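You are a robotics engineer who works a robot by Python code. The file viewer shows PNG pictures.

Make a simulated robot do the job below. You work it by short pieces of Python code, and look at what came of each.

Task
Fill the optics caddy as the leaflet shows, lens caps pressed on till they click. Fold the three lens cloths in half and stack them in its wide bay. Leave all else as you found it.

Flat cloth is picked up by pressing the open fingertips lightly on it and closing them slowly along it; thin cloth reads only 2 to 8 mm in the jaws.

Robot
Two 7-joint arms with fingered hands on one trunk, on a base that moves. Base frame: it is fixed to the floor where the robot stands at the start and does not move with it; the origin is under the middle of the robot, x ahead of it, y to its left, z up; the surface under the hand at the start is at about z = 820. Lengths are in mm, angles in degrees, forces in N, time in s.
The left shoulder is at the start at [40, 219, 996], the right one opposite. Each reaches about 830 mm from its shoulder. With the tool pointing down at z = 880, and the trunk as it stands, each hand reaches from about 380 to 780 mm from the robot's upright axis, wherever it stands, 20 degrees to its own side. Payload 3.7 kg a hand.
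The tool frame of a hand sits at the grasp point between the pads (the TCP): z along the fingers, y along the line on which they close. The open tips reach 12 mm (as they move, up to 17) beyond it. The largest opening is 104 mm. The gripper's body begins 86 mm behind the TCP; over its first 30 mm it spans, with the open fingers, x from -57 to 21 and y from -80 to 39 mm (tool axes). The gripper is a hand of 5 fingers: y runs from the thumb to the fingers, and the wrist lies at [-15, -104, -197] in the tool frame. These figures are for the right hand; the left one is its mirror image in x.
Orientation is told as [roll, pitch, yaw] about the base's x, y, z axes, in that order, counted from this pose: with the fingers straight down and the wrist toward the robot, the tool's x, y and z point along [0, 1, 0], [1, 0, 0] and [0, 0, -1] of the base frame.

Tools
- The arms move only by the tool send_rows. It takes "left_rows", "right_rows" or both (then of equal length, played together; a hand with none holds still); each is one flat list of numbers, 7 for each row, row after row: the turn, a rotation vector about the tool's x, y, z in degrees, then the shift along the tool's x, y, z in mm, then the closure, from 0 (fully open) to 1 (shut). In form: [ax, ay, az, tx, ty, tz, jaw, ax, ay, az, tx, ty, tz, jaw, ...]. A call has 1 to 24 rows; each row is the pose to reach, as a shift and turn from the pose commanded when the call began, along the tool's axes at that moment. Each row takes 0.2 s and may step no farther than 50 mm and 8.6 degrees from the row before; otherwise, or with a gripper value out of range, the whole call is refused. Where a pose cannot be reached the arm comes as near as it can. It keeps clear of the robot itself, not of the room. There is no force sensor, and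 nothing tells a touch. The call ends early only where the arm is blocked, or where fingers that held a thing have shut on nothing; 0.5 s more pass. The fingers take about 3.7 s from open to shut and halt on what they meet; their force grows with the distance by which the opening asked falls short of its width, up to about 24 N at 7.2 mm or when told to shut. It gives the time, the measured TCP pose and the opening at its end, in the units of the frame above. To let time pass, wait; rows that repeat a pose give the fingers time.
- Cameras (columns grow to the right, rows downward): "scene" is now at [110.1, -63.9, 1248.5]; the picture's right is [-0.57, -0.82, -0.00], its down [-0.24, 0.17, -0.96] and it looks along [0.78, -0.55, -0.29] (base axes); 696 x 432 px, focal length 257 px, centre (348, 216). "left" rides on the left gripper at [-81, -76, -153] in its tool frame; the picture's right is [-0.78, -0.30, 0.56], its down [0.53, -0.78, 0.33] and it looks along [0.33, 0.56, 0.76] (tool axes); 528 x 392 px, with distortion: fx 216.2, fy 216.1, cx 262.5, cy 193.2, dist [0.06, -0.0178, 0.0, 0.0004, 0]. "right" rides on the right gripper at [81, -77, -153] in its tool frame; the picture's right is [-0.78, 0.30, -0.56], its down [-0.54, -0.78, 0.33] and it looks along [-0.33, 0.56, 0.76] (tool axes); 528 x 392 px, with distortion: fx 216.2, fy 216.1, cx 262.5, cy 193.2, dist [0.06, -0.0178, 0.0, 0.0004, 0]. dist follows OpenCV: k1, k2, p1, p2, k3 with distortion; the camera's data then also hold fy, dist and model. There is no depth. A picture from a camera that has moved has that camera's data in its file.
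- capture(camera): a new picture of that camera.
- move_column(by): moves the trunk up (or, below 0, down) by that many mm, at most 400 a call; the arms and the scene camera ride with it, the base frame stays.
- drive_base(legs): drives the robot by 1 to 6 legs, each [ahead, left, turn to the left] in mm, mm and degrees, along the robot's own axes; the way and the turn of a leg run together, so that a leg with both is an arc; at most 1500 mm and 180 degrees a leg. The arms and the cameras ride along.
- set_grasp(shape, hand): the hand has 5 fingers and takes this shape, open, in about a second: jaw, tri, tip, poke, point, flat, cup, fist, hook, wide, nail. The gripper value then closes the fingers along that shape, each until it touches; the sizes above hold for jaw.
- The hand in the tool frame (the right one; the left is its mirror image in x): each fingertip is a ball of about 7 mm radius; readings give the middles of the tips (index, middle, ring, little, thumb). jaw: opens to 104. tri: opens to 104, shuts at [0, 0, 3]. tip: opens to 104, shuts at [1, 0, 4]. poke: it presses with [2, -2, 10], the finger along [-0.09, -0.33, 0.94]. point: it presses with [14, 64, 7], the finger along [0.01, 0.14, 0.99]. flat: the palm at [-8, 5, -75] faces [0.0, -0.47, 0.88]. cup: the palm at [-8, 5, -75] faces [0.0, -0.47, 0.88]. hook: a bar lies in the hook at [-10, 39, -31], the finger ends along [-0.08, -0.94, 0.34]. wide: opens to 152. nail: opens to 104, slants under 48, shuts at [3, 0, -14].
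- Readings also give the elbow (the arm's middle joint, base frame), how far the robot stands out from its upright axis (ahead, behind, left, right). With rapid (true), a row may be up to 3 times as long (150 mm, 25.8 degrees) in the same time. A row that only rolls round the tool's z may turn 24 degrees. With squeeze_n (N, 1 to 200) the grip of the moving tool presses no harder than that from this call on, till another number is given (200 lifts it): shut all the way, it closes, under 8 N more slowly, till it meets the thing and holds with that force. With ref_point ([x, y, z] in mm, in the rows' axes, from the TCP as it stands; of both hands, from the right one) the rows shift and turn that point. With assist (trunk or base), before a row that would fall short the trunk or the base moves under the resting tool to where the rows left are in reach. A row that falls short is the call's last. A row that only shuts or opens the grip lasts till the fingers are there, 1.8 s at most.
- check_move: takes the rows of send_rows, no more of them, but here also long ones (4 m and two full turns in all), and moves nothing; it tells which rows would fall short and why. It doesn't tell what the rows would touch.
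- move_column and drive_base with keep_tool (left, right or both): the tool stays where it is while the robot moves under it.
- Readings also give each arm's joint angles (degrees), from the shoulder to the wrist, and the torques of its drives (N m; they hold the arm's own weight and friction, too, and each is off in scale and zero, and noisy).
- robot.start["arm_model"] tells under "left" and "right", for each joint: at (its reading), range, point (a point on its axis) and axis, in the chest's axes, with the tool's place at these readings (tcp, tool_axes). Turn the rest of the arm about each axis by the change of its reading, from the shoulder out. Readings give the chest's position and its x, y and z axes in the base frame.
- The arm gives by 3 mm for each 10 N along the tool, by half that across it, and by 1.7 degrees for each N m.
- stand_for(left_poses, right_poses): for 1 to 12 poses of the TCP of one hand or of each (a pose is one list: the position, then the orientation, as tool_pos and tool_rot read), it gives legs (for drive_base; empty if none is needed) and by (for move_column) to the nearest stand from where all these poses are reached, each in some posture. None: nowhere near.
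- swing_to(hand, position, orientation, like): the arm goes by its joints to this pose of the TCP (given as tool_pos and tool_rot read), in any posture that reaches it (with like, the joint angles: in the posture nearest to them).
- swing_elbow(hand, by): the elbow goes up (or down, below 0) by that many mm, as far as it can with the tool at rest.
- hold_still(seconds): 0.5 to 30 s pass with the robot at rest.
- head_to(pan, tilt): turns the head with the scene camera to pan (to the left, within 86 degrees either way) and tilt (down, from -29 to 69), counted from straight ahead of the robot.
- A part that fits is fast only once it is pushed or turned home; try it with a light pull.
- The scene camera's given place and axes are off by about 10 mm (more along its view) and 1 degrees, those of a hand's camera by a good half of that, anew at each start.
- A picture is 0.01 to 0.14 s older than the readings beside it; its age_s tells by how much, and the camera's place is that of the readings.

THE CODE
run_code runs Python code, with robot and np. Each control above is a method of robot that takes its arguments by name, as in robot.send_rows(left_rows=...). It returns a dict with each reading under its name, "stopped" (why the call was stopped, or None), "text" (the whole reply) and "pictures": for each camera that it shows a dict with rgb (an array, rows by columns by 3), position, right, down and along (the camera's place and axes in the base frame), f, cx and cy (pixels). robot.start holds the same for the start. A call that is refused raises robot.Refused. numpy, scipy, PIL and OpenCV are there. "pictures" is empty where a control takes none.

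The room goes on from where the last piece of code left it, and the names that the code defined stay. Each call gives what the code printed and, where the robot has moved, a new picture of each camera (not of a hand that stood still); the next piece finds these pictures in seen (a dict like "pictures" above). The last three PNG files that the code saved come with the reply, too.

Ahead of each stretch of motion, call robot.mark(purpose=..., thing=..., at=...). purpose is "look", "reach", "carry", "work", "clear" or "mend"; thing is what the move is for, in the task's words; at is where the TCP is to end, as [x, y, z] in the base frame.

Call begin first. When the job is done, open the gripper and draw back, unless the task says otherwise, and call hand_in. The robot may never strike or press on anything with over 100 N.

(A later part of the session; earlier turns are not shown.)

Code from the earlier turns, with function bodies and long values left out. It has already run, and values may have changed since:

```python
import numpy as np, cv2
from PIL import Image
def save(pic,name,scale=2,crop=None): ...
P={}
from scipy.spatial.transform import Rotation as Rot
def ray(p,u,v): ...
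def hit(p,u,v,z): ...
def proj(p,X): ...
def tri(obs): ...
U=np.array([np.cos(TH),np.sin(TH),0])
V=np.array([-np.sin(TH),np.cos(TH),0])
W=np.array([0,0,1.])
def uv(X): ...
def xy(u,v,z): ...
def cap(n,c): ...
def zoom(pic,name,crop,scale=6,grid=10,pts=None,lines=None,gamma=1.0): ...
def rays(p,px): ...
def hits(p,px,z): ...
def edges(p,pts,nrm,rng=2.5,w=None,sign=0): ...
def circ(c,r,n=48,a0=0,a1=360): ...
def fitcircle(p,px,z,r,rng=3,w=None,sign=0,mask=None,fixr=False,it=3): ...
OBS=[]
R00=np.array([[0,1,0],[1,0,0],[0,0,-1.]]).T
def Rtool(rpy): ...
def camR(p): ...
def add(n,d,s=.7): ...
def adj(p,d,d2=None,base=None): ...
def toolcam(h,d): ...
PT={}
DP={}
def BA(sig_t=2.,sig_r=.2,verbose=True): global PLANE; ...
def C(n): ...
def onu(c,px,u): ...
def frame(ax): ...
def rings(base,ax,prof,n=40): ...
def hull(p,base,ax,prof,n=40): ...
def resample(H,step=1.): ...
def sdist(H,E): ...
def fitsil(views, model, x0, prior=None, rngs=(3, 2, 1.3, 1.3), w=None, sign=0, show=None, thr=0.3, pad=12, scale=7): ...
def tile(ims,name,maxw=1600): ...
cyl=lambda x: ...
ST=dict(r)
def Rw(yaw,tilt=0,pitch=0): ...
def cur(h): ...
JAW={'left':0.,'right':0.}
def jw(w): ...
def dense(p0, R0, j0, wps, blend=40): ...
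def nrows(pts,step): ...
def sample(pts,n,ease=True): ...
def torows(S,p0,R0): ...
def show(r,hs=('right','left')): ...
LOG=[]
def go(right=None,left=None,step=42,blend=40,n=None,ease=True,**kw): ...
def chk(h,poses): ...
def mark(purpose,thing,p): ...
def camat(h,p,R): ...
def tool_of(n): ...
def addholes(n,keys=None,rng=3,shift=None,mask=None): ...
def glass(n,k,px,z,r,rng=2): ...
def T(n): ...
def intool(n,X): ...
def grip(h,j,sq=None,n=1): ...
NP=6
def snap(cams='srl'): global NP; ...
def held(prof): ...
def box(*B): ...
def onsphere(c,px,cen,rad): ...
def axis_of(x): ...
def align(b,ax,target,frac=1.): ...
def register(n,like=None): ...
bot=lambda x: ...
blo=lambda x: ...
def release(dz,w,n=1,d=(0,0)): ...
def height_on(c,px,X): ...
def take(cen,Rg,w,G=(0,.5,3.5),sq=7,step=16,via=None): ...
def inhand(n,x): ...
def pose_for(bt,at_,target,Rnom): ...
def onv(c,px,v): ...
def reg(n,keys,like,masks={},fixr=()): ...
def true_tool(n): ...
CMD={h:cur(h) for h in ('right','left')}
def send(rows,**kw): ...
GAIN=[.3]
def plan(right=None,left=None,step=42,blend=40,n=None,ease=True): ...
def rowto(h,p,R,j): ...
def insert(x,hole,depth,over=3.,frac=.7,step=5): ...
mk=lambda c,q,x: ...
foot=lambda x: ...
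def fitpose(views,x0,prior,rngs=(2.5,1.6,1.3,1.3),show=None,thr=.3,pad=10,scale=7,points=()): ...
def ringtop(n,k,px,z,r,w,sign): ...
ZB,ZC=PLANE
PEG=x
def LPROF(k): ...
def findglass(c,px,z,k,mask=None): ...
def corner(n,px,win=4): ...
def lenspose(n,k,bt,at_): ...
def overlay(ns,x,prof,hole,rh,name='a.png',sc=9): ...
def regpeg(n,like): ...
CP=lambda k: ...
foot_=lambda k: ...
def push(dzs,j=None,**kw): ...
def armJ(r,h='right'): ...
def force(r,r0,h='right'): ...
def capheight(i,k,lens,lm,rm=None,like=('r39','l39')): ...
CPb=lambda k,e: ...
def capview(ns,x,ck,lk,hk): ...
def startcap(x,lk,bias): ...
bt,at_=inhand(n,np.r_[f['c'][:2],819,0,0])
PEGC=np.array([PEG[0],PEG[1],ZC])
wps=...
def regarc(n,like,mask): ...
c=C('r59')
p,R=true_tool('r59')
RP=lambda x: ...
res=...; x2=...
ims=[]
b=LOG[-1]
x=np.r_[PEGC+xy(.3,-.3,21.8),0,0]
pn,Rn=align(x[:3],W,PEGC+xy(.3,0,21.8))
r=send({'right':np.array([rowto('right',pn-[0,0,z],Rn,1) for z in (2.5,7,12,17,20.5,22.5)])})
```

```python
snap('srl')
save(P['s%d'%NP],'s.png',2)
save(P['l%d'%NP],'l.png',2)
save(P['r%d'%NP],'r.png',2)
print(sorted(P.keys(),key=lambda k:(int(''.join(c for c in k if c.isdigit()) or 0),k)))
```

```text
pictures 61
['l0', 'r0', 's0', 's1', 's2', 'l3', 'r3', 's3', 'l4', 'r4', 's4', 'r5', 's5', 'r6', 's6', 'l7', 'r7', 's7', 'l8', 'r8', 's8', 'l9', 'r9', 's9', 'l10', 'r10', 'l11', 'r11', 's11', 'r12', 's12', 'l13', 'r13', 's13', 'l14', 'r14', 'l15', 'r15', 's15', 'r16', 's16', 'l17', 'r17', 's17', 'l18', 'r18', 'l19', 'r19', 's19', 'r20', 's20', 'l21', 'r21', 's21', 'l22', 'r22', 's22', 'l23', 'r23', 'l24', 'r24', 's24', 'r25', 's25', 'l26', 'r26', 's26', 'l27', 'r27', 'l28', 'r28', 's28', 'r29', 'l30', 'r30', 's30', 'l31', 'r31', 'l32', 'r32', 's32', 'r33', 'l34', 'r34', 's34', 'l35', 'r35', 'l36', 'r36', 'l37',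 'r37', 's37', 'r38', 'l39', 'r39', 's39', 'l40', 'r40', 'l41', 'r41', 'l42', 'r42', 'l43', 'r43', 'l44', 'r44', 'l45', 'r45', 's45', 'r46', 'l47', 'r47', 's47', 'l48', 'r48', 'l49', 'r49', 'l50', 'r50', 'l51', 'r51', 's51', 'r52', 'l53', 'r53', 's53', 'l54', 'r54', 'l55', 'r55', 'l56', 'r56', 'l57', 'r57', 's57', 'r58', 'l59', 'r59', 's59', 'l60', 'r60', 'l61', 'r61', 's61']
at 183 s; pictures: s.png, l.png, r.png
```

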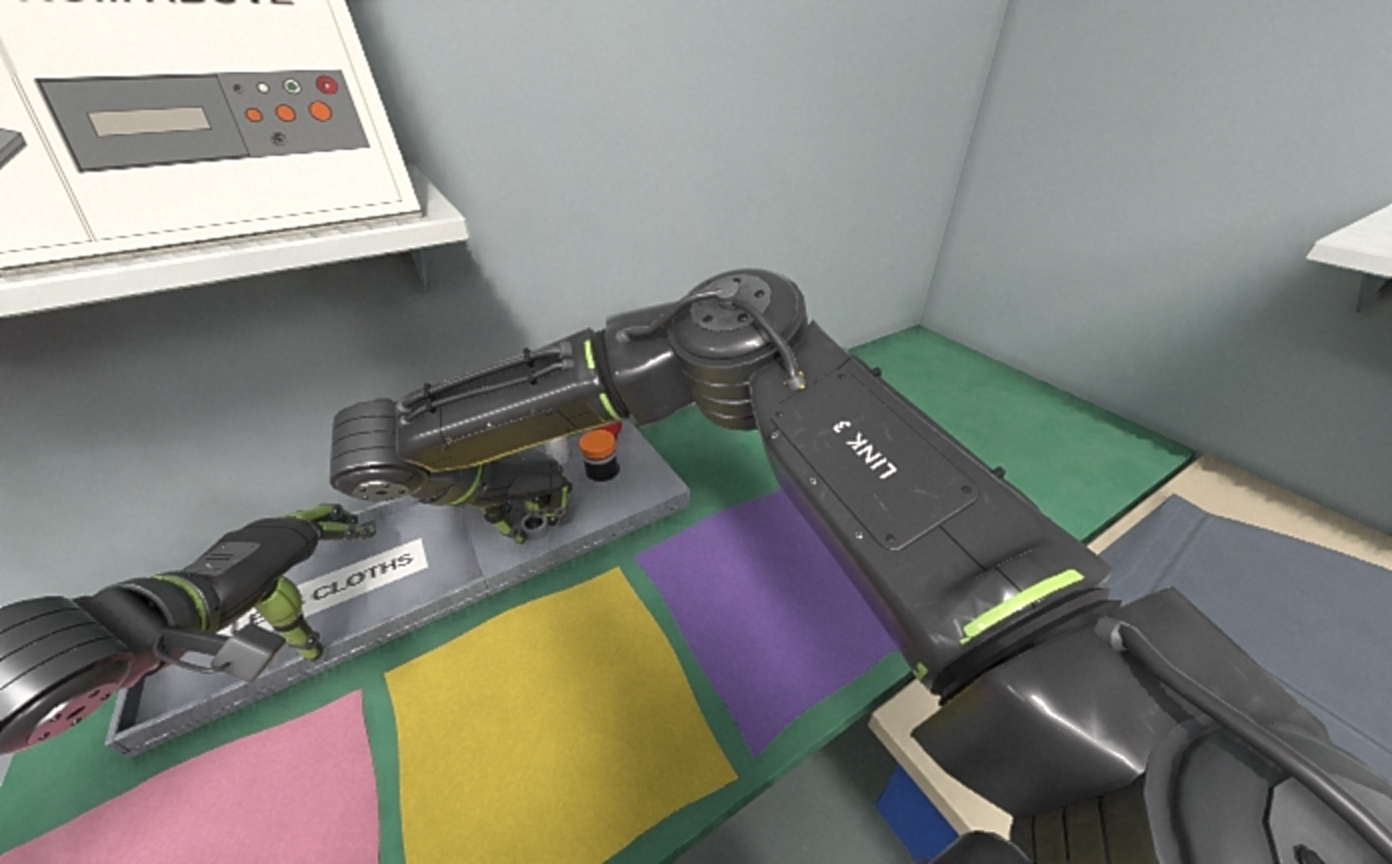

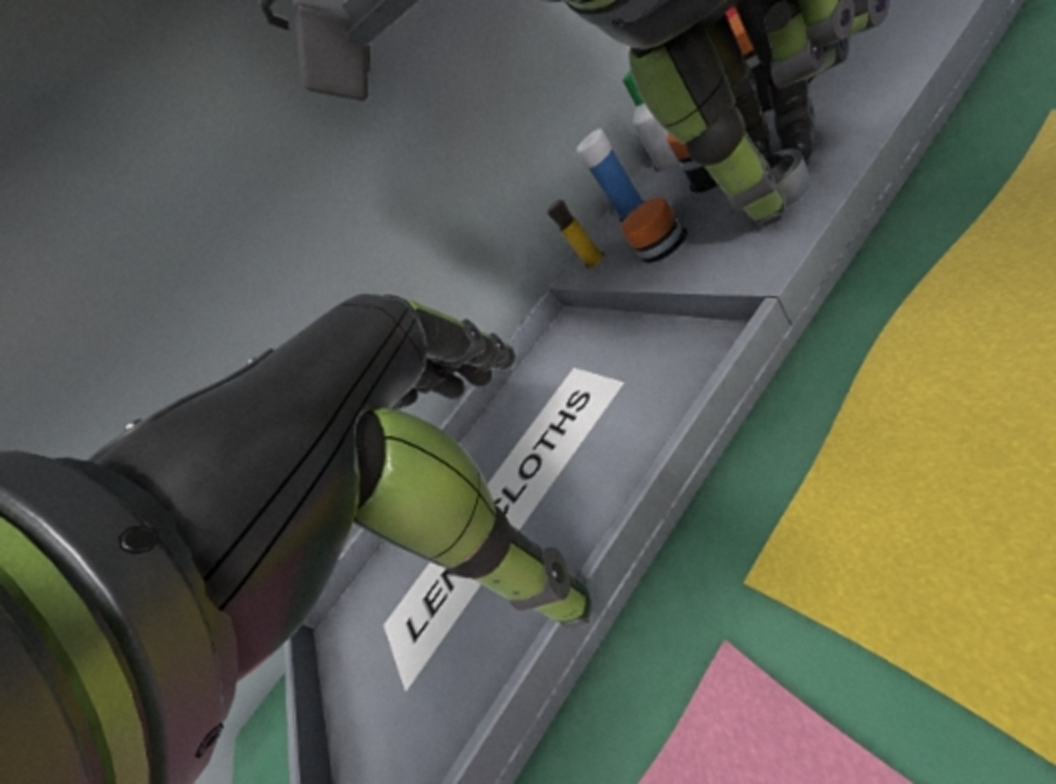

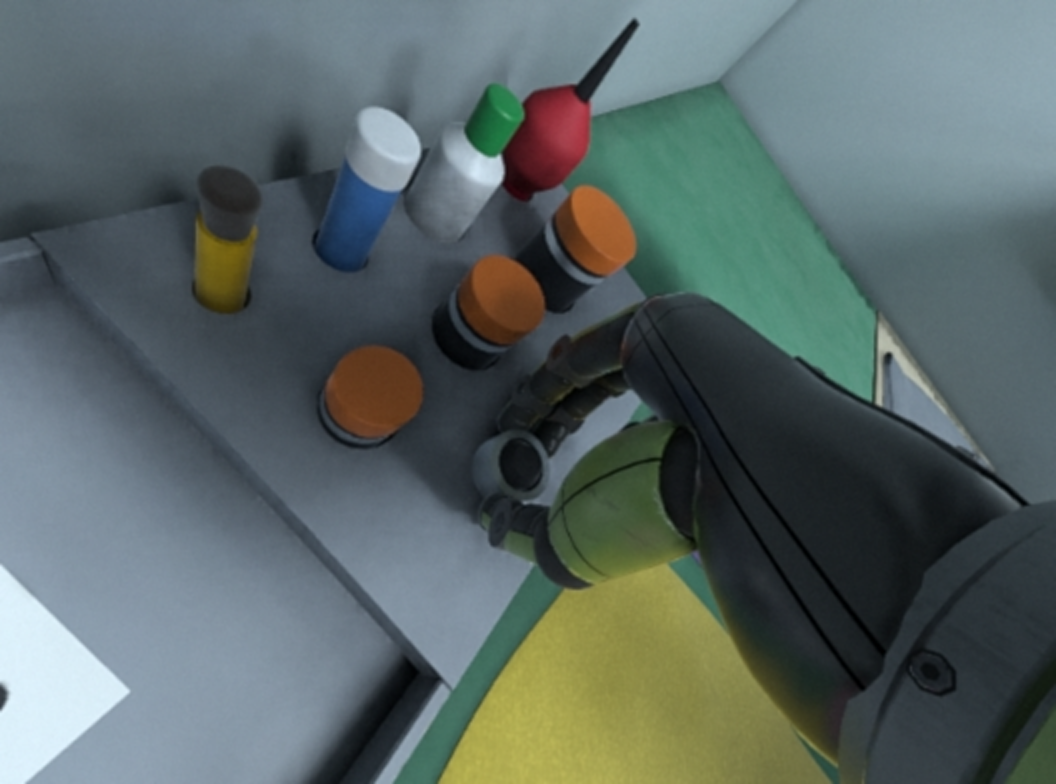

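```python
save(P['s1'],'a.png',2);save(P['s2'],'b.png',2);save(P['s3'],'c.png',2)
```

```text
at 183 s; pictures: a.png, b.png, c.png
```

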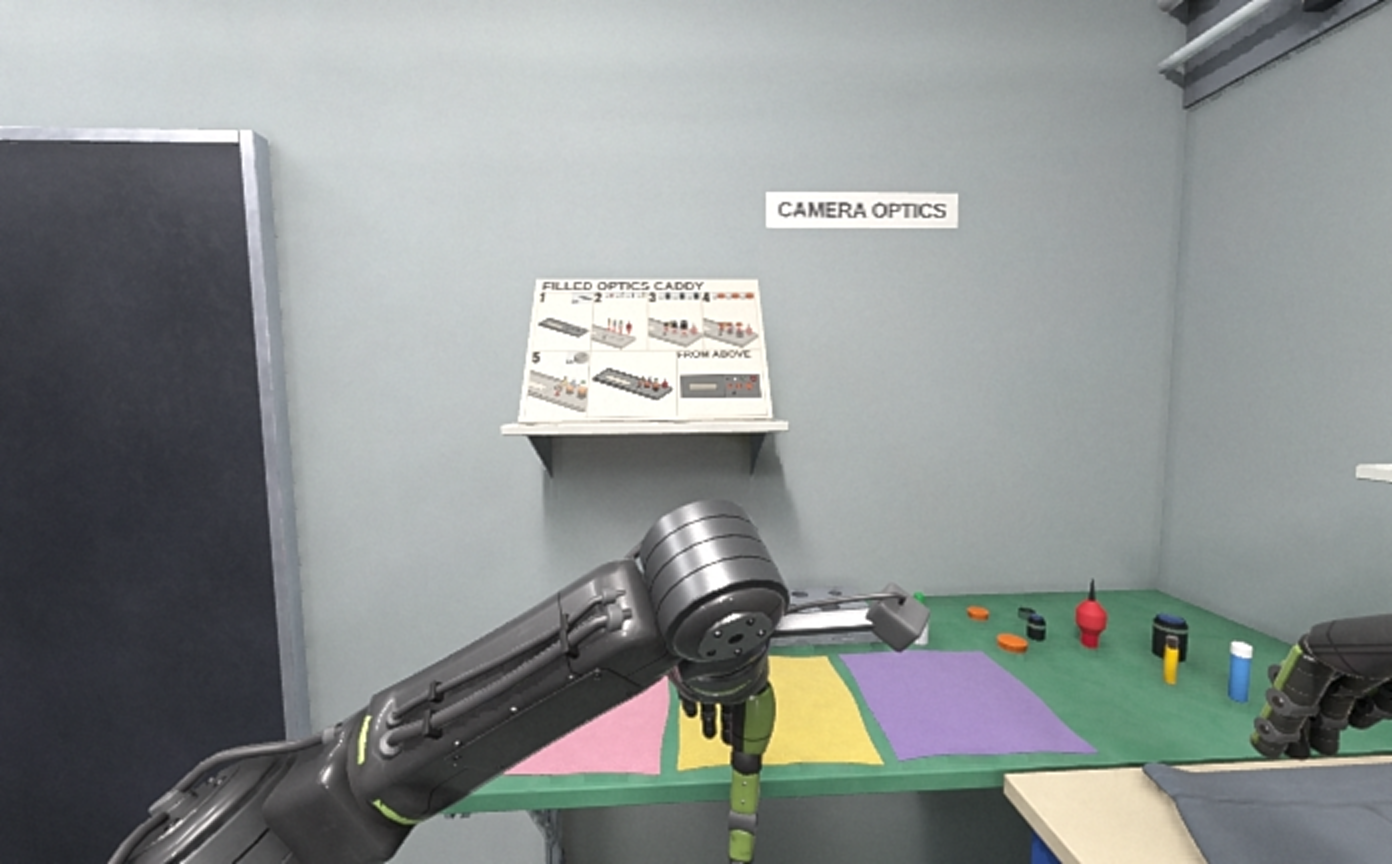

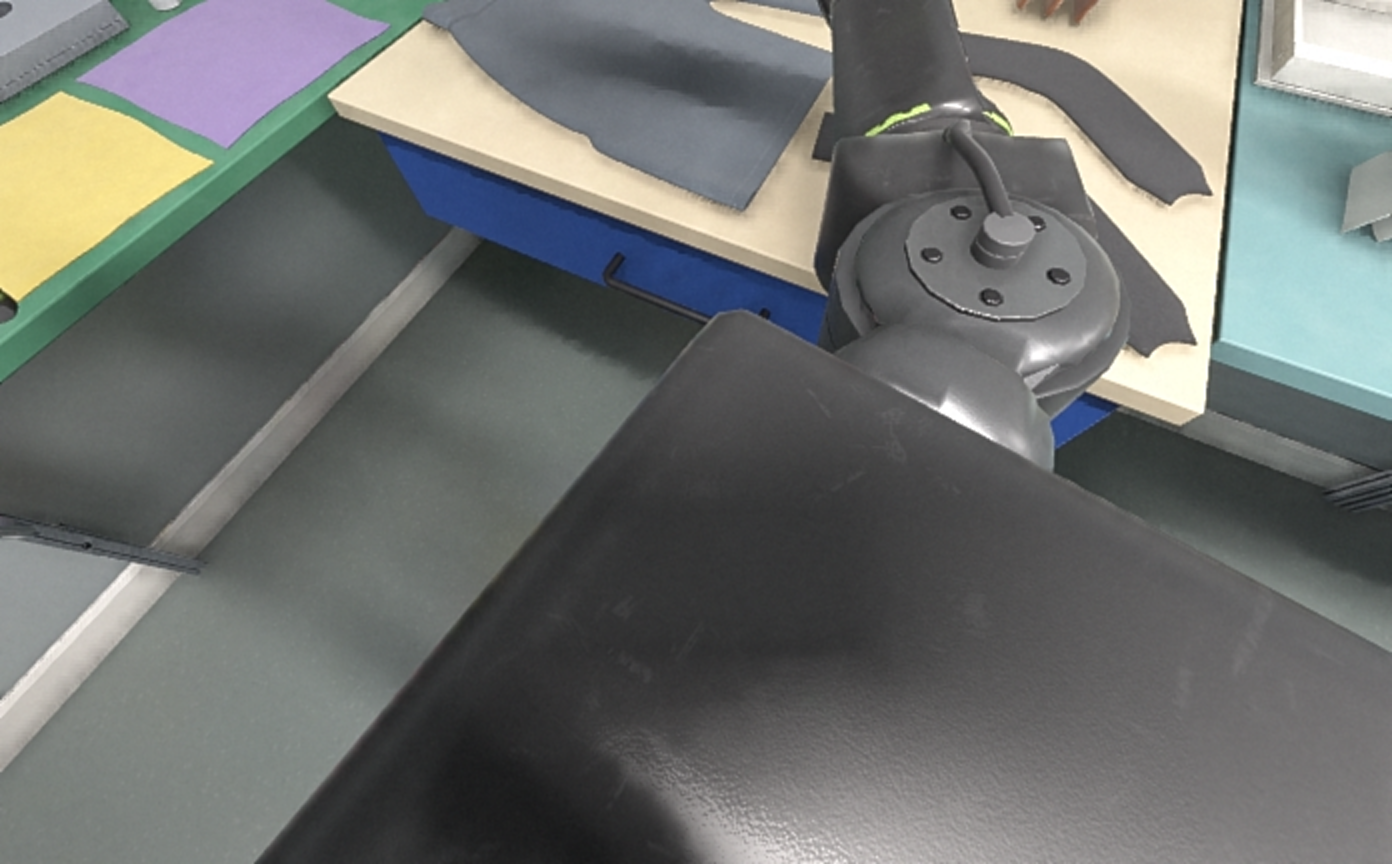

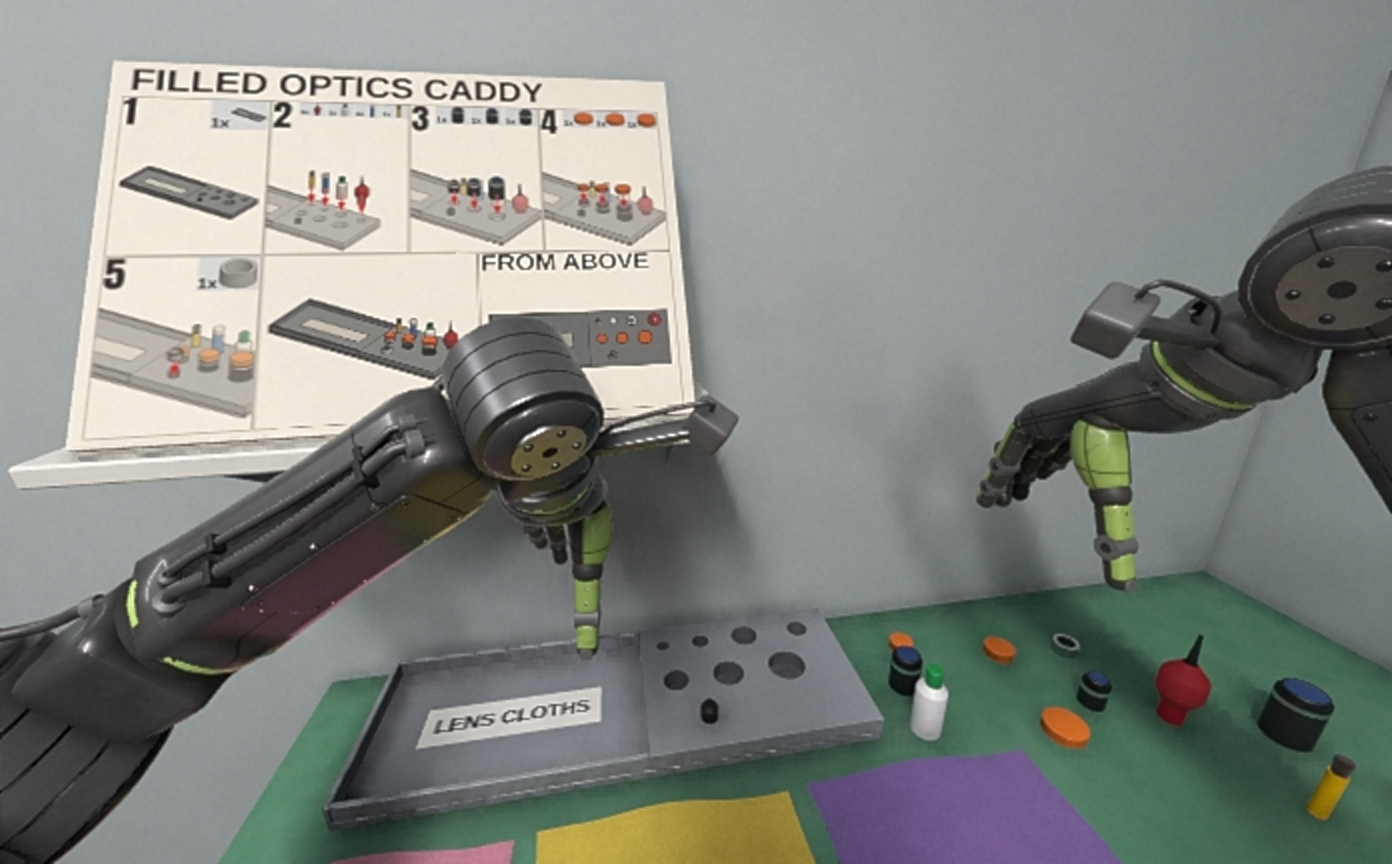

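```python
def ortho(n,u0,u1,v0,v1,z,s=2,name=None,grid=50,gamma=1.):
    c=T(n);us=np.arange(u1,u0,-1/s);vs=np.arange(v1,v0,-1/s);UU,VV=np.meshgrid(us,vs,indexing='ij')
    X=UU[...,None]*np.array(U)+VV[...,None]*np.array(V)+np.array([0,0,z])
    px=proj(c,X.reshape(-1,3)).reshape(UU.shape+(2,)).astype(np.float32)
    dep=(X-np.array(c['position']))@np.array(c['along']);rr=np.linalg.norm(X-np.array(c['position']),axis=-1)
    px[dep/rr<.45]=-10
    a=cv2.remap(P[n]['rgb'],px[...,0],px[...,1],cv2.INTER_CUBIC)
    if gamma!=1: a=(255*(a/255.)**gamma).astype(np.uint8)
    a=a.copy()
    if grid:
        for u in range(-(-int(u0)//grid)*grid,int(u1),grid):
            y=int((u1-u)*s);cv2.putText(a,str(u),(2,y+4),0,.4,(255,255,255),1)
            for v in range(-(-int(v0)//grid)*grid,int(v1),grid): cv2.drawMarker(a,(int((v1-v)*s),y),(255,255,255),0,5,1)
        for v in range(-(-int(v0)//grid)*grid,int(v1),grid): cv2.putText(a,str(v),(int((v1-v)*s)-14,12),0,.4,(255,255,255),1)
    if name: Image.fromarray(a).save(name)
    return a
print(U,V,proj(T('s61'),np.array([xy(900,0,820),xy(900,-100,820)])))
ortho('s61',660,1200,-620,280,ZB+1,1.6,'a.png')
ortho('l61',660,1200,-620,280,ZB+1,1.6,'b.png')
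d=[(r['right_width'],r['right_shape'],r['right_fingertips']) for r in LOG if r.get('right_shape') in('tri',)]
for w,s,f in sorted(d,key=lambda x:x[0])[::2]: print(w,s,f[0],f[1],f[4])
for k in P:
    if k[0]=='s': print(k,uv(P[k]['position']),np.round(P[k]['along'],2))
```

```text
[1.  0.1 0. ] [-0.1  1.   0. ] [[171.7 374.9]
 [230.8 344.1]]
4.3 tri [9.5, 6.8, 4.4] [-9.9, 8.3, 4.0] [0.2, -12.7, 4.0]
4.6 tri [8.5, 7.6, 4.6] [-7.8, 8.6, 4.0] [1.2, -12.6, 3.1]
11.2 tri [10.5, 9.7, 4.1] [-8.5, 10.8, 4.1] [0.5, -17.1, 2.2]
11.2 tri [8.3, 10.8, 4.2] [-8.5, 10.8, 4.1] [0.3, -15.2, 2.6]
19.1 tri [9.3, 13.2, 3.7] [-10.4, 14.5, 3.7] [0.5, -23.3, 3.0]
19.5 tri [9.3, 13.2, 3.7] [-9.3, 13.4, 3.9] [-1.5, -22.6, 3.4]
20.5 tri [8.4, 14.3, 3.7] [-10.4, 14.5, 3.7] [0.5, -23.3, 3.0]
21.4 tri [8.0, 18.2, 4.5] [-9.4, 16.2, 4.8] [-0.2, -20.2, 2.9]
22.1 tri [8.9, 14.8, 3.4] [-10.1, 14.1, 4.2] [0.5, -27.3, 3.4]
23.1 tri [8.2, 17.5, 3.6] [-8.9, 16.1, 4.7] [0.4, -21.1, 2.6]
23.4 tri [9.4, 16.9, 4.3] [-8.9, 16.1, 4.7] [0.4, -21.1, 2.6]
24.1 tri [10.1, 16.0, 4.6] [-9.3, 15.0, 4.2] [-0.1, -29.3, 3.2]
25.7 tri [9.3, 17.9, 3.1] [-9.5, 19.2, 4.6] [0.5, -23.2, 3.2]
25.7 tri [9.4, 15.8, 3.9] [-7.6, 15.7, 4.3] [-0.6, -29.9, 2.9]
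27.1 tri [8.4, 19.0, 5.0] [-9.1, 20.8, 4.2] [-0.6, -23.8, 3.2]
28.4 tri [7.4, 20.1, 3.6] [-9.2, 21.0, 4.0] [0.7, -17.1, 1.6]
30.4 tri [8.4, 19.0, 5.0] [-9.5, 21.3, 4.7] [0.1, -24.9, 2.3]
34.6 tri [9.7, 24.0, 3.5] [-7.9, 24.0, 4.2] [0.2, -28.4, 2.7]
34.6 tri [9.7, 24.0, 3.5] [-8.4, 23.9, 3.9] [0.2, -28.4, 2.7]
35.0 tri [7.3, 20.0, 3.6] [-10.5, 20.8, 3.4] [-1.1, -31.3, 2.3]
35.3 tri [9.5, 20.1, 4.3] [-8.9, 21.5, 4.3] [0.0, -32.8, 3.3]
36.3 tri [8.1, 25.6, 3.9] [-8.0, 25.9, 4.2] [0.2, -28.6, 3.2]
37.0 tri [8.1, 25.6, 3.9] [-8.0, 25.9, 4.2] [0.8, -28.4, 3.7]
39.3 tri [8.9, 26.4, 4.4] [-9.5, 27.3, 3.4] [-0.1, -28.4, 2.4]
43.6 tri [8.9, 31.0, 3.9] [-7.4, 30.9, 4.4] [0.2, -31.5, 3.1]
46.9 tri [8.2, 30.7, 4.0] [-9.0, 30.8, 4.3] [0.3, -31.2, 3.1]
49.2 tri [9.2, 32.0, 3.9] [-9.5, 32.7, 4.7] [-0.4, -32.4, 3.2]
50.5 tri [9.2, 31.7, 4.4] [-8.5, 31.7, 4.4] [0.1, -32.6, 3.3]
54.1 tri [8.6, 33.4, 4.3] [-8.9, 34.7, 4.7] [0.7, -36.1, 2.7]
54.5 tri [9.4, 33.0, 3.8] [-7.8, 34.0, 3.9] [-0.4, -36.3, 2.8]
56.8 tri [9.0, 35.3, 4.0] [-9.4, 35.3, 3.5] [0.3, -35.6, 3.4]
62.4 tri [9.4, 39.6, 5.1] [-8.1, 37.8, 2.5] [-0.2, -39.3, 2.3]
64.0 tri [8.3, 38.6, 3.6] [-8.1, 38.4, 4.0] [0.4, -40.4, 3.4]
s0 [  99.4  -79.5 1248.5] [ 0.8 -0.6 -0.3]
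s1 [ 127.9  -12.  1270.7] [ 1.   0.1 -0.1]
s2 [  50.9  -65.1 1170.1] [ 0.2 -0.3 -0.9]
s3 [ 601.9 -124.5 1343.2] [ 0.9 -0.  -0.3]
s4 [ 577.8 -157.7 1311.2] [ 0.7 -0.3 -0.6]
s5 [ 577.9 -157.9 1311.2] [ 0.7 -0.3 -0.6]
s6 [ 577.9 -157.9 1311.2] [ 0.7 -0.3 -0.6]
s7 [ 580.5 -154.6 1310.6] [ 0.7 -0.3 -0.6]
s8 [ 580.7 -154.2 1310.6] [ 0.7 -0.3 -0.6]
s9 [ 580.7 -154.2 1310.4] [ 0.7 -0.3 -0.6]
s11 [ 577.7 -157.9 1310.6] [ 0.7 -0.3 -0.6]
s12 [ 577.7 -158.  1310.4] [ 0.7 -0.3 -0.6]
s13 [ 580.6 -154.8 1307.5] [ 0.7 -0.3 -0.6]
s15 [ 579.3 -156.6 1311.6] [ 0.7 -0.3 -0.6]
s16 [ 579.3 -156.6 1310.7] [ 0.7 -0.3 -0.6]
s17 [ 580.6 -155.4 1310.4] [ 0.7 -0.3 -0.6]
s19 [ 578.7 -157.9 1311.2] [ 0.7 -0.3 -0.6]
s20 [ 578.6 -157.9 1311.1] [ 0.7 -0.3 -0.6]
s21 [ 580.3 -156.  1311.5] [ 0.7 -0.3 -0.6]
s22 [ 580.4 -155.8 1311.5] [ 0.7 -0.3 -0.6]
s24 [ 579.2 -157.4 1311.3] [ 0.7 -0.3 -0.6]
s25 [ 579.3 -157.5 1310.5] [ 0.7 -0.3 -0.6]
s26 [ 580.6 -154.6 1311.1] [ 0.7 -0.3 -0.6]
s28 [ 580.1 -156.3 1311. ] [ 0.7 -0.3 -0.6]
s30 [ 580.5 -155.1 1310.2] [ 0.7 -0.3 -0.6]
s32 [ 578.8 -158.  1311.2] [ 0.7 -0.3 -0.6]
s34 [ 580.8 -155.5 1310.5] [ 0.7 -0.3 -0.6]
s37 [ 580.1 -156.5 1311.2] [ 0.7 -0.3 -0.6]
s39 [ 580.4 -154.6 1311.2] [ 0.7 -0.3 -0.6]
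s45 [ 579.7 -157.1 1311. ] [ 0.7 -0.3 -0.6]
s47 [ 580.7 -155.  1308.3] [ 0.7 -0.3 -0.6]
s51 [ 579.  -157.2 1310.3] [ 0.7 -0.3 -0.6]
s53 [ 580.4 -155.4 1311. ] [ 0.7 -0.3 -0.6]
s57 [ 579.6 -157.4 1311.3] [ 0.7 -0.3 -0.6]
s59 [ 580.3 -154.7 1310.9] [ 0.7 -0.3 -0.6]
s61 [ 580.3 -154.7 1310.9] [ 0.7 -0.3 -0.6]
at 183 s; pictures: a.png, b.png
```

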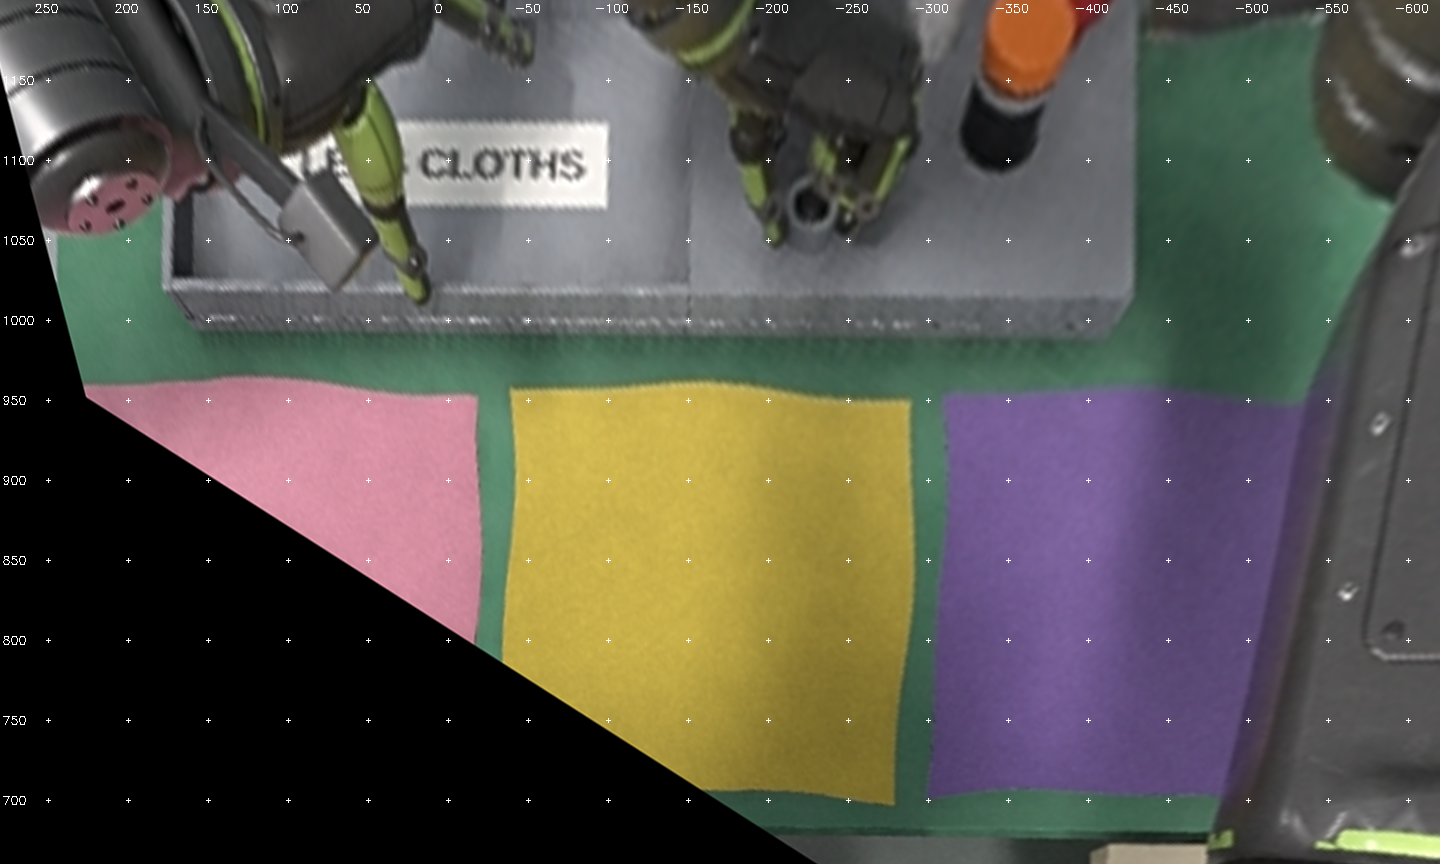

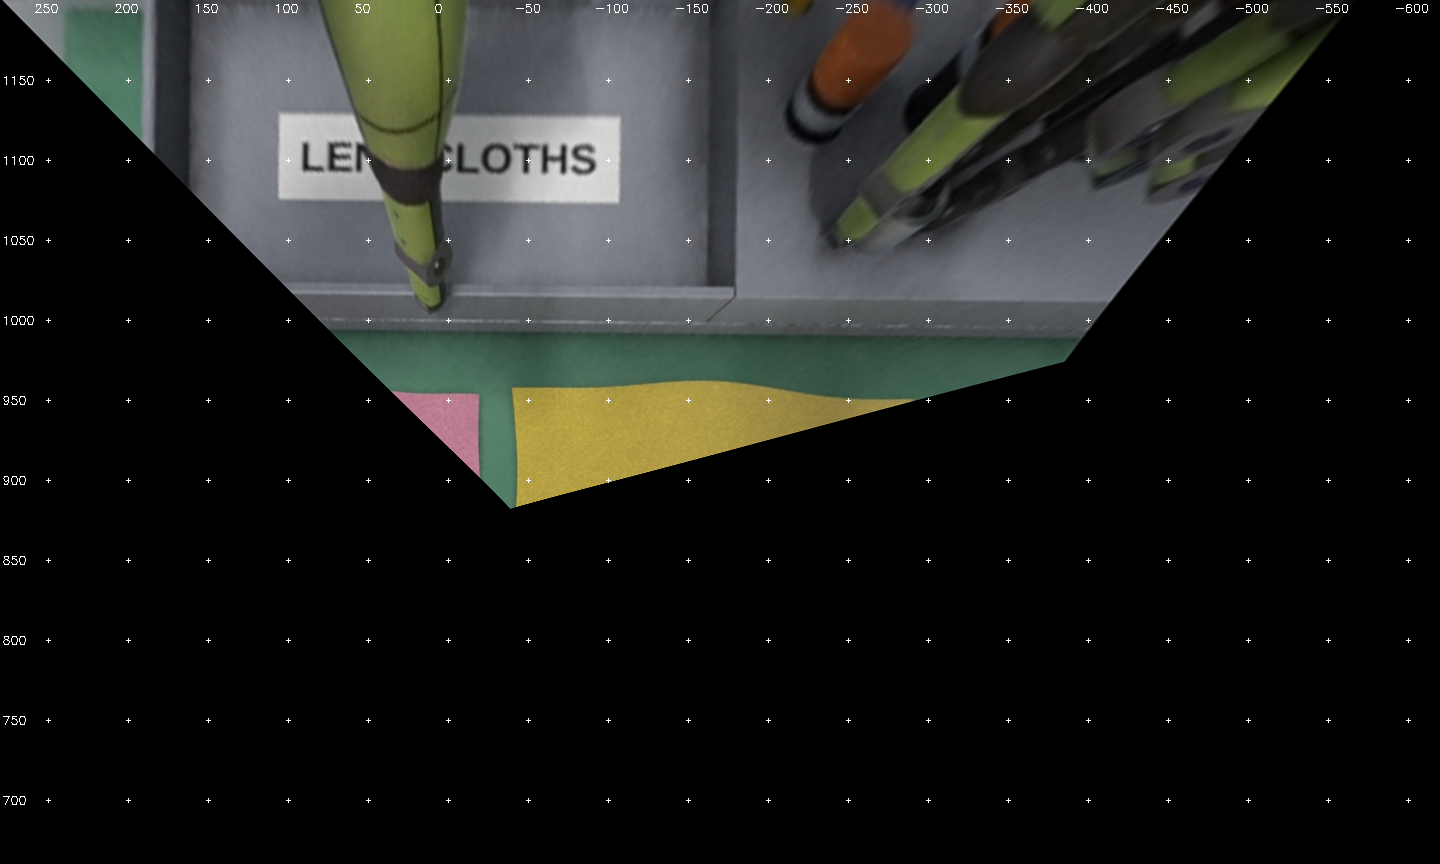

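```python
def rpy(R): return np.round(Rot.from_matrix(R@R00.T).as_euler('xyz',degrees=True),2).tolist()
print(rpy(cur('right')[1]),ST['right_tool_rot'])
def pose(p,R): return [float(x) for x in p]+rpy(R)
HW=105
for nm,vc in(('yellow',-160),('purple',-430),('pink',108)):
    print('=====',nm)
    for h,s in(('right',-1),('left',1)):
        print(h);chk(h,[(xy(930,vc+s*HW,900),Rw(-2)),(xy(830,vc+s*HW,870),Rw(-2)),(xy(830,vc+s*HW,828),Rw(-2)),(xy(850,vc+s*HW,960),Rw(-2,0,20)),(xy(900,s*HW,980),Rw(0,0,30)),(xy(1140,s*HW,960),Rw(0,0,30)),(xy(1040,s*HW,850),Rw(0,0,30))])
    print(robot.stand_for(left_poses=[pose(xy(830,vc+HW,828),Rw(-2)),pose(xy(1140,HW,960),Rw(0,0,30)),pose(xy(1040,HW,850),Rw(0,0,30))],right_poses=[pose(xy(830,vc-HW,828),Rw(-2)),pose(xy(1140,-HW,960),Rw(0,0,30)),pose(xy(1040,-HW,850),Rw(0,0,30))])['text'])
for h in('right','left'):
    print(h,[(j['range']) for j in robot.start['arm_model'][h]['joints']] if 'joints' in robot.start['arm_model'][h] else robot.start['arm_model'][h])
```

```text
[0.0, -2.3, -61.3] [0.0, -2.3, -61.3]
===== yellow
right
right hand would fall short: row 2, 4, 5 (row 2: joint 4 at its end (1 is at the shoulder); short by 11.0 mm and 0.0 degrees; another posture of the arm reaches the last pose; with assist the robot looks for a place from which the rows are in reach)
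right fingertips at the last pose, as now bent (base frame): [[1061.0, 61.0, 855.0], [1062.0, 44.0, 855.0], [1012.0, 20.0, 905.0], [1010.0, 8.0, 909.0], [1029.0, 48.0, 837.0]]
left
left hand would fall short: row 5, 6 (row 5: joint 4 at its end (1 is at the shoulder); short by 169.0 mm and 11.0 degrees; another posture of the arm reaches the last pose; with assist the robot looks for a place from which the rows are in reach)
left fingertips at the last pose, as now bent (base frame): [[1065.0, 258.0, 877.0], [1064.0, 275.0, 876.0], [1060.0, 292.0, 880.0], [1046.0, 305.0, 895.0], [963.0, 249.0, 819.0]]
legs: []
by: 0.0
===== purple
right
right hand would fall short: row 5, 6 (row 5: joint 4 at its end (1 is at the shoulder); short by 354.0 mm and 8.0 degrees; another posture of the arm reaches the last pose; with assist the robot looks for a place from which the rows are in reach)
right fingertips at the last pose, as now bent (base frame): [[1061.0, 61.0, 855.0], [1062.0, 44.0, 855.0], [1012.0, 20.0, 905.0], [1010.0, 8.0, 909.0], [1029.0, 48.0, 837.0]]
left
left hand would fall short: row 1, 2, 4, 5, 6 (row 1: the arm would meet the other arm; short by 193.0 mm and 24.0 degrees; another posture of the arm reaches the last pose; with assist the robot looks for a place from which the rows are in reach)
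left fingertips at the last pose, as now bent (base frame): [[1065.0, 258.0, 877.0], [1064.0, 275.0, 876.0], [1060.0, 292.0, 880.0], [1046.0, 305.0, 895.0], [963.0, 249.0, 819.0]]
legs: []
by: 0.0
===== pink
right
every row is in reach
right fingertips at the last pose, as now bent (base frame): [[1061.0, 61.0, 855.0], [1062.0, 44.0, 855.0], [1012.0, 20.0, 905.0], [1010.0, 8.0, 909.0], [1029.0, 48.0, 837.0]]
left
left hand would fall short: row 4, 5, 6 (row 4: joint 4 at its end (1 is at the shoulder); short by 78.0 mm and 12.0 degrees; another posture of the arm reaches the last pose; with assist the robot looks for a place from which the rows are in reach)
left fingertips at the last pose, as now bent (base frame): [[1065.0, 258.0, 877.0], [1064.0, 275.0, 876.0], [1060.0, 292.0, 880.0], [1046.0, 305.0, 895.0], [963.0, 249.0, 819.0]]
legs: []
by: 0.0
right {'at': [86.06, 62.2, -31.14, 107.59, 77.99, -114.98, 33.23], 'range': [[-66.0, 170.0], [-23.0, 147.0], [-147.0, 147.0], [2.0, 144.0], [-164.0, 164.0], [-115.0, 115.0], [-172.0, 172.0]], 'point': [[38.6, -149.0, 0.9], [38.6, -217.5, 1.0], [82.8, -301.7, -1.8], [196.5, -493.2, 8.0], [241.2, -461.9, 86.7], [310.7, -362.6, 244.7], [344.0, -362.8, 200.9]], 'axis': [[0.0, -1.0, 0.0017], [-0.0673, -0.0017, -0.9977], [0.4654, -0.8846, -0.0299], [-0.7206, -0.3983, 0.5676], [0.3493, 0.4985, 0.7934], [0.4359, -0.836, 0.3334], [0.6043, -0.0027, -0.7968]], 'slides': [False, False, False, False, False, False, False], 'tcp': [415.8, -348.3, 47.7], 'tool_axes': [[0.0009, 1.0, -0.0027], [1.0, -0.0009, 0.0031], [0.0031, -0.0027, -1.0]]}
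left {'at': [93.0, 11.15, -58.97, 95.76, 56.34, -112.42, 68.27], 'range': [[-66.0, 170.0], [-23.0, 147.0], [-147.0, 147.0], [2.0, 144.0], [-164.0, 164.0], [-115.0, 115.0], [-172.0, 172.0]], 'point': [[38.6, 152.3, 0.4], [38.6, 220.8, 0.3], [131.8, 239.2, 5.3], [352.1, 265.4, 27.4], [375.5, 187.4, 78.0], [383.2, 17.2, 180.9], [416.4, 16.7, 137.1]], 'axis': [[0.0, -1.0, 0.0017], [-0.0538, 0.0017, 0.9985], [-0.9797, -0.1934, -0.0525], [0.1456, -0.5072, -0.8495], [-0.0386, 0.855, -0.5171], [-0.7421, -0.3711, -0.5582], [-0.6039, 0.0087, 0.797]], 'slides': [False, False, False, False, False, False, False], 'tcp': [488.0, 0.2, -15.9], 'tool_axes': [[0.0045, 1.0, -0.0075], [1.0, -0.0045, 0.0026], [0.0026, -0.0075, -1.0]]}
at 183 s; pictures: scene
```

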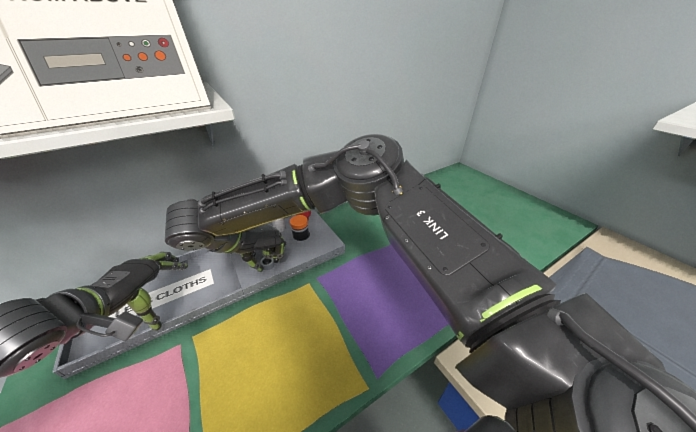

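```python
def chk2(R_,L_,show=True):
    kw={}
    for h,poses in(('right',R_),('left',L_)):
        p0,R0=cur(h);kw[h+'_rows']=np.array([np.r_[np.degrees(Rot.from_matrix(R0.T@R).as_rotvec()),R0.T@(p-p0),JAW[h]] for p,R in poses]).ravel().tolist()
    t=robot.check_move(**kw)['text']
    print('\n'.join(l for l in t.split('\n') if 'fingertips at' not in l))
def path(vc,s,du,HW=108,pit=30):
    return [(xy(900+du,vc+s*HW,920),Rw(-2)),(xy(830+du,vc+s*HW,870),Rw(-2)),(xy(830+du,vc+s*HW,828),Rw(-2)),(xy(835+du,vc+s*HW,940),Rw(-2,0,5)),(xy(920+du,s*HW,980),Rw(0,0,20)),(xy(1140+du,s*HW,970),Rw(0,0,pit)),(xy(1040+du,s*HW,850),Rw(0,0,pit)),(xy(1000+du,s*HW,910),Rw(0,0,20))]
for du in(60,80,100):
  for nm,vc in(('yellow',-160),('purple',-430),('pink',108)):
    print('=====',du,nm)
    chk2([(xy(1025,-220,920),cur('right')[1]),(xy(900,-268,920),Rw(-2))]+path(vc,-1,du),[(xy(1020,-29,920),cur('left')[1]),(xy(900,-52,920),Rw(-2))]+path(vc,1,du))
```

```text
===== 60 yellow
every row is in reach
===== 60 purple
every row is in reach
===== 60 pink
every row is in reach
===== 80 yellow
every row is in reach
===== 80 purple
every row is in reach
===== 80 pink
every row is in reach
===== 100 yellow
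every row is in reach
===== 100 purple
every row is in reach
===== 100 pink
every row is in reach
at 183 s; pictures: scene
```

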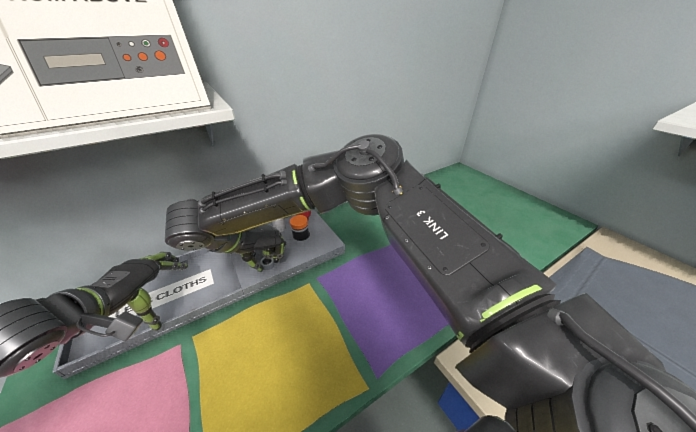

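```python
def poses_of(h,rows):
    p,R=CMD[h];return [(p+R@r[3:6],R@Rot.from_rotvec(np.radians(r[:3])).as_matrix()) for r in rows]
def camgap(rows):
    A=poses_of('right',rows['right']);B=poses_of('left',rows['left'])
    return [round(float(np.linalg.norm(a[0]+a[1]@[81,-77,-153]-b[0]-b[1]@[-81,-77,-153]))) for a,b in zip(A,B)]
HW=104;TL=4
def RR(h,yaw=0,pit=1.5): return Rw(yaw,TL if h=='right' else -TL,pit)
pr,Rr=cur('right');pl,Rl=cur('left')
WR=[(pr+[0,0,48],None,None),(xy(915,-266,915),RR('right',-2),jw(46))]
WL=[(pl+xy(-10,10,40),None,None),(xy(915,-58,915),RR('left',-2),jw(46))]
rows=plan(right=WR,left=WL,blend=25);print(len(rows['right']),camgap(rows))
print(robot.check_move(right_rows=rows['right'].ravel().tolist(),left_rows=rows['left'].ravel().tolist())['text'])
```

```text
13 [218, 220, 202, 182, 162, 142, 123, 105, 89, 76, 69, 67, 68]
every row is in reach
left fingertips at the last pose, as now bent (base frame): [[972.0, 78.0, 914.0], [971.0, 95.0, 912.0], [970.0, 112.0, 915.0], [964.0, 128.0, 933.0], [855.0, 71.0, 912.0]]
right fingertips at the last pose, as now bent (base frame): [[961.0, -117.0, 912.0], [962.0, -134.0, 910.0], [942.0, -158.0, 979.0], [942.0, -170.0, 983.0], [924.0, -130.0, 911.0]]
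at 183 s; pictures: scene
```

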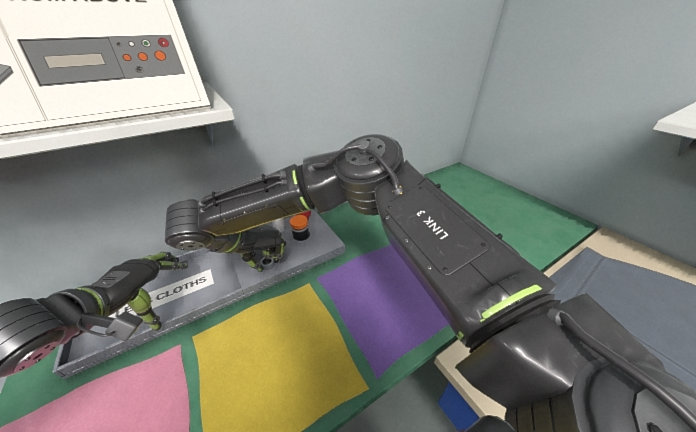

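```python
mark('work','ring',pr+[0,0,-1]);k0=len(LOG)-1
r=push([-2,-4]);print(force(LOG[-1],LOG[k0],'right'))
snap('rl')
tile([zoom(P['l61'],None,(360,50,440,130),7),zoom(P['l%d'%NP],None,(360,50,440,130),7)],'a.png')
tile([zoom(P['r61'],None,(220,190,300,280),7),zoom(P['r%d'%NP],None,(220,190,300,280),7)],'b.png')
```

```text
t 183.3 stopped None
 right uv [1026.1 -220.1  863.1] rot [0.2, -2.2, -61.3] w 21.4 elbow [ 825.5 -362.9 1139.1] q [99.0, 10.4, -111.5, 77.2, 75.2, -100.3, 134.5] chestz 1096
["right joints allow a turn about the tool's z of: [60.0, -220.0]"]
  right meas-cmd [0.4 0.2 3.8] [0.18, -0.13, 0.01]
[[8.0, 18.2, 4.5], [-9.4, 16.2, 4.8], [-24.6, -4.4, -65.4], [-36.3, -5.2, -70.6], [-1.0, -20.3, 3.3]] [9.97, 0.57, 2.92, -0.77, -0.12, -0.17, -0.21]
[-0.7 -0.3  5.4]
pictures 62
at 183 s; pictures: scene, a.png, b.png
```

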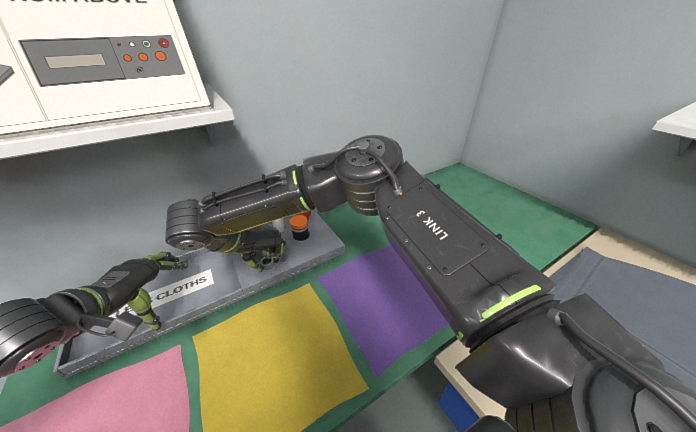

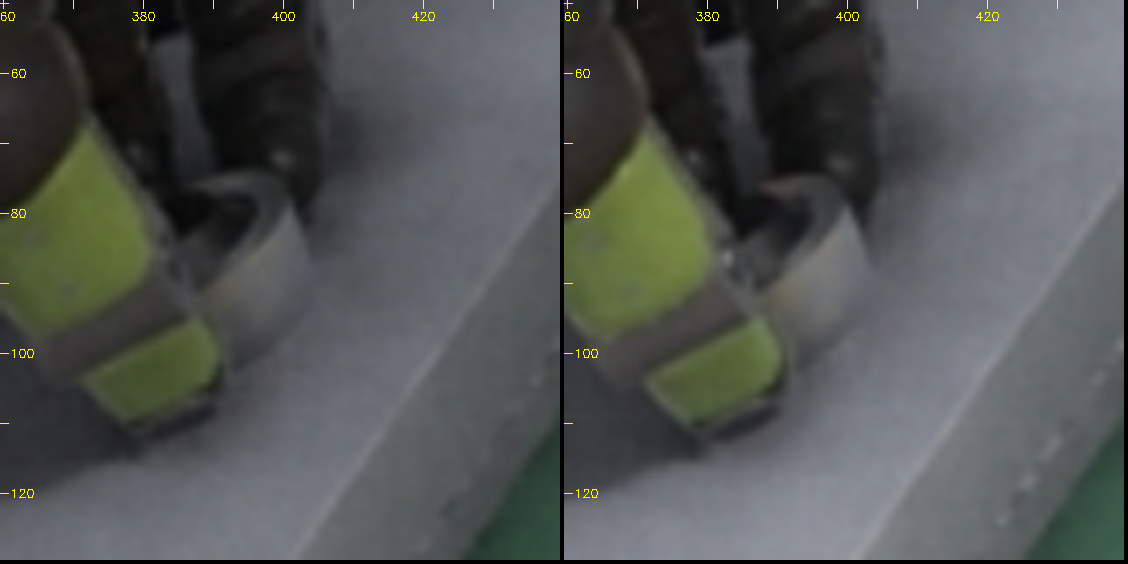

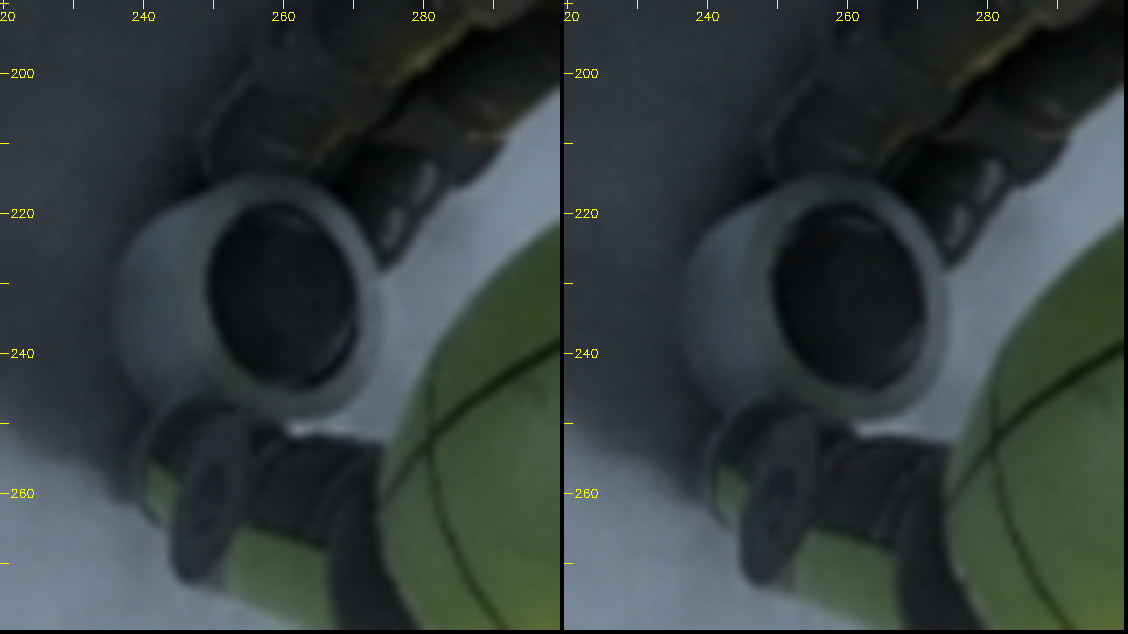

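```python
pr,Rr=cur('right')
mark('clear','ring',pr+[0,0,1])
GAIN[0]=0
release(-0.5,42)
GAIN[0]=.3
mark('reach','yellow lens cloth',xy(915,-58,915))
r=robot.set_grasp(shape='tri',hand='left');ST.update(r);JAW['left']=0.
pr,Rr=cur('right');pl,Rl=cur('left')
WR=[(pr+[0,0,48],None,None),(xy(915,-266,915),RR('right',-2),jw(46))]
WL=[(pl+xy(-10,10,40),None,None),(xy(915,-58,915),RR('left',-2),jw(46))]
mark('reach','yellow lens cloth',xy(915,-266,915))
r=go(right=WR,left=WL,blend=25)
if r['stopped'] is None:
    mark('reach','yellow lens cloth',xy(835,-266,915))
    r=robot.drive_base(legs=[[-80,0,0]]);ST.update(r);print(r['stopped'],r['robot x, y, heading'])
    mark('look','lens cloths',cur('right')[0])
    r=robot.head_to(pan=-6,tilt=50);ST.update(r)
    for h in CMD: CMD[h]=cur(h)
    show(r,('right','left'))
snap('srl');save(P['s%d'%NP],'s.png',2)
ortho('s%d'%NP,660,1200,-620,280,ZB+1,1.6,'a.png')
```

```text
t 185.0 stopped None
 right uv [1026.3 -221.5  862.9] rot [0.2, -2.1, -61.4] w 42.2 elbow [ 825.3 -363.9 1139. ] q [99.0, 10.5, -111.5, 77.2, 75.2, -100.3, 134.5] chestz 1096
["right joints allow a turn about the tool's z of: [60.0, -220.0]"]
  right meas-cmd [ 0.6 -1.2  3.1] [0.27, -0.08, -0.09]
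t 189.7 stopped None
 right uv [ 914.8 -266.5  914.7] rot [4.0, -1.7, 6.4] w 44.6 elbow [ 708.6 -562.  1171.9] q [113.1, 51.9, -113.7, 130.9, 57.5, -68.6, 90.6]
 left uv [914.3 -58.2 915.3] rot [-4.1, -1.5, 6.4] w 44.6 elbow [ 792.3  261.6 1045. ] q [78.4, 31.0, -75.0, 124.1, 47.8, -96.6, 84.1] chestz 1096
["left joints allow a turn about the tool's z of: [240.0, -130.0]", "right joints allow a turn about the tool's z of: [100.0, -230.0]"]
  right meas-cmd [-0.2 -0.5 -0.3] [0.02, -0.2, -0.1]
  left meas-cmd [-0.7 -0.2  0.3] [-0.1, -0.01, -0.1]
None [404.5, -42.4, 8.2]
t 192.7 stopped None
 right uv [ 833.3 -266.   914.3] rot [4.0, -1.5, 6.4] w 44.6 elbow [ 627.2 -560.8 1172.2] q [113.1, 51.8, -113.7, 130.7, 57.8, -68.6, 90.4]
 left uv [833.5 -57.9 915.3] rot [-4.1, -1.5, 6.4] w 44.6 elbow [ 711.4  261.8 1045.1] q [78.3, 31.0, -74.9, 124.0, 47.8, -96.5, 84.0] chestz 1096
pictures 63
at 193 s; pictures: scene, right, left, s.png, a.png
```

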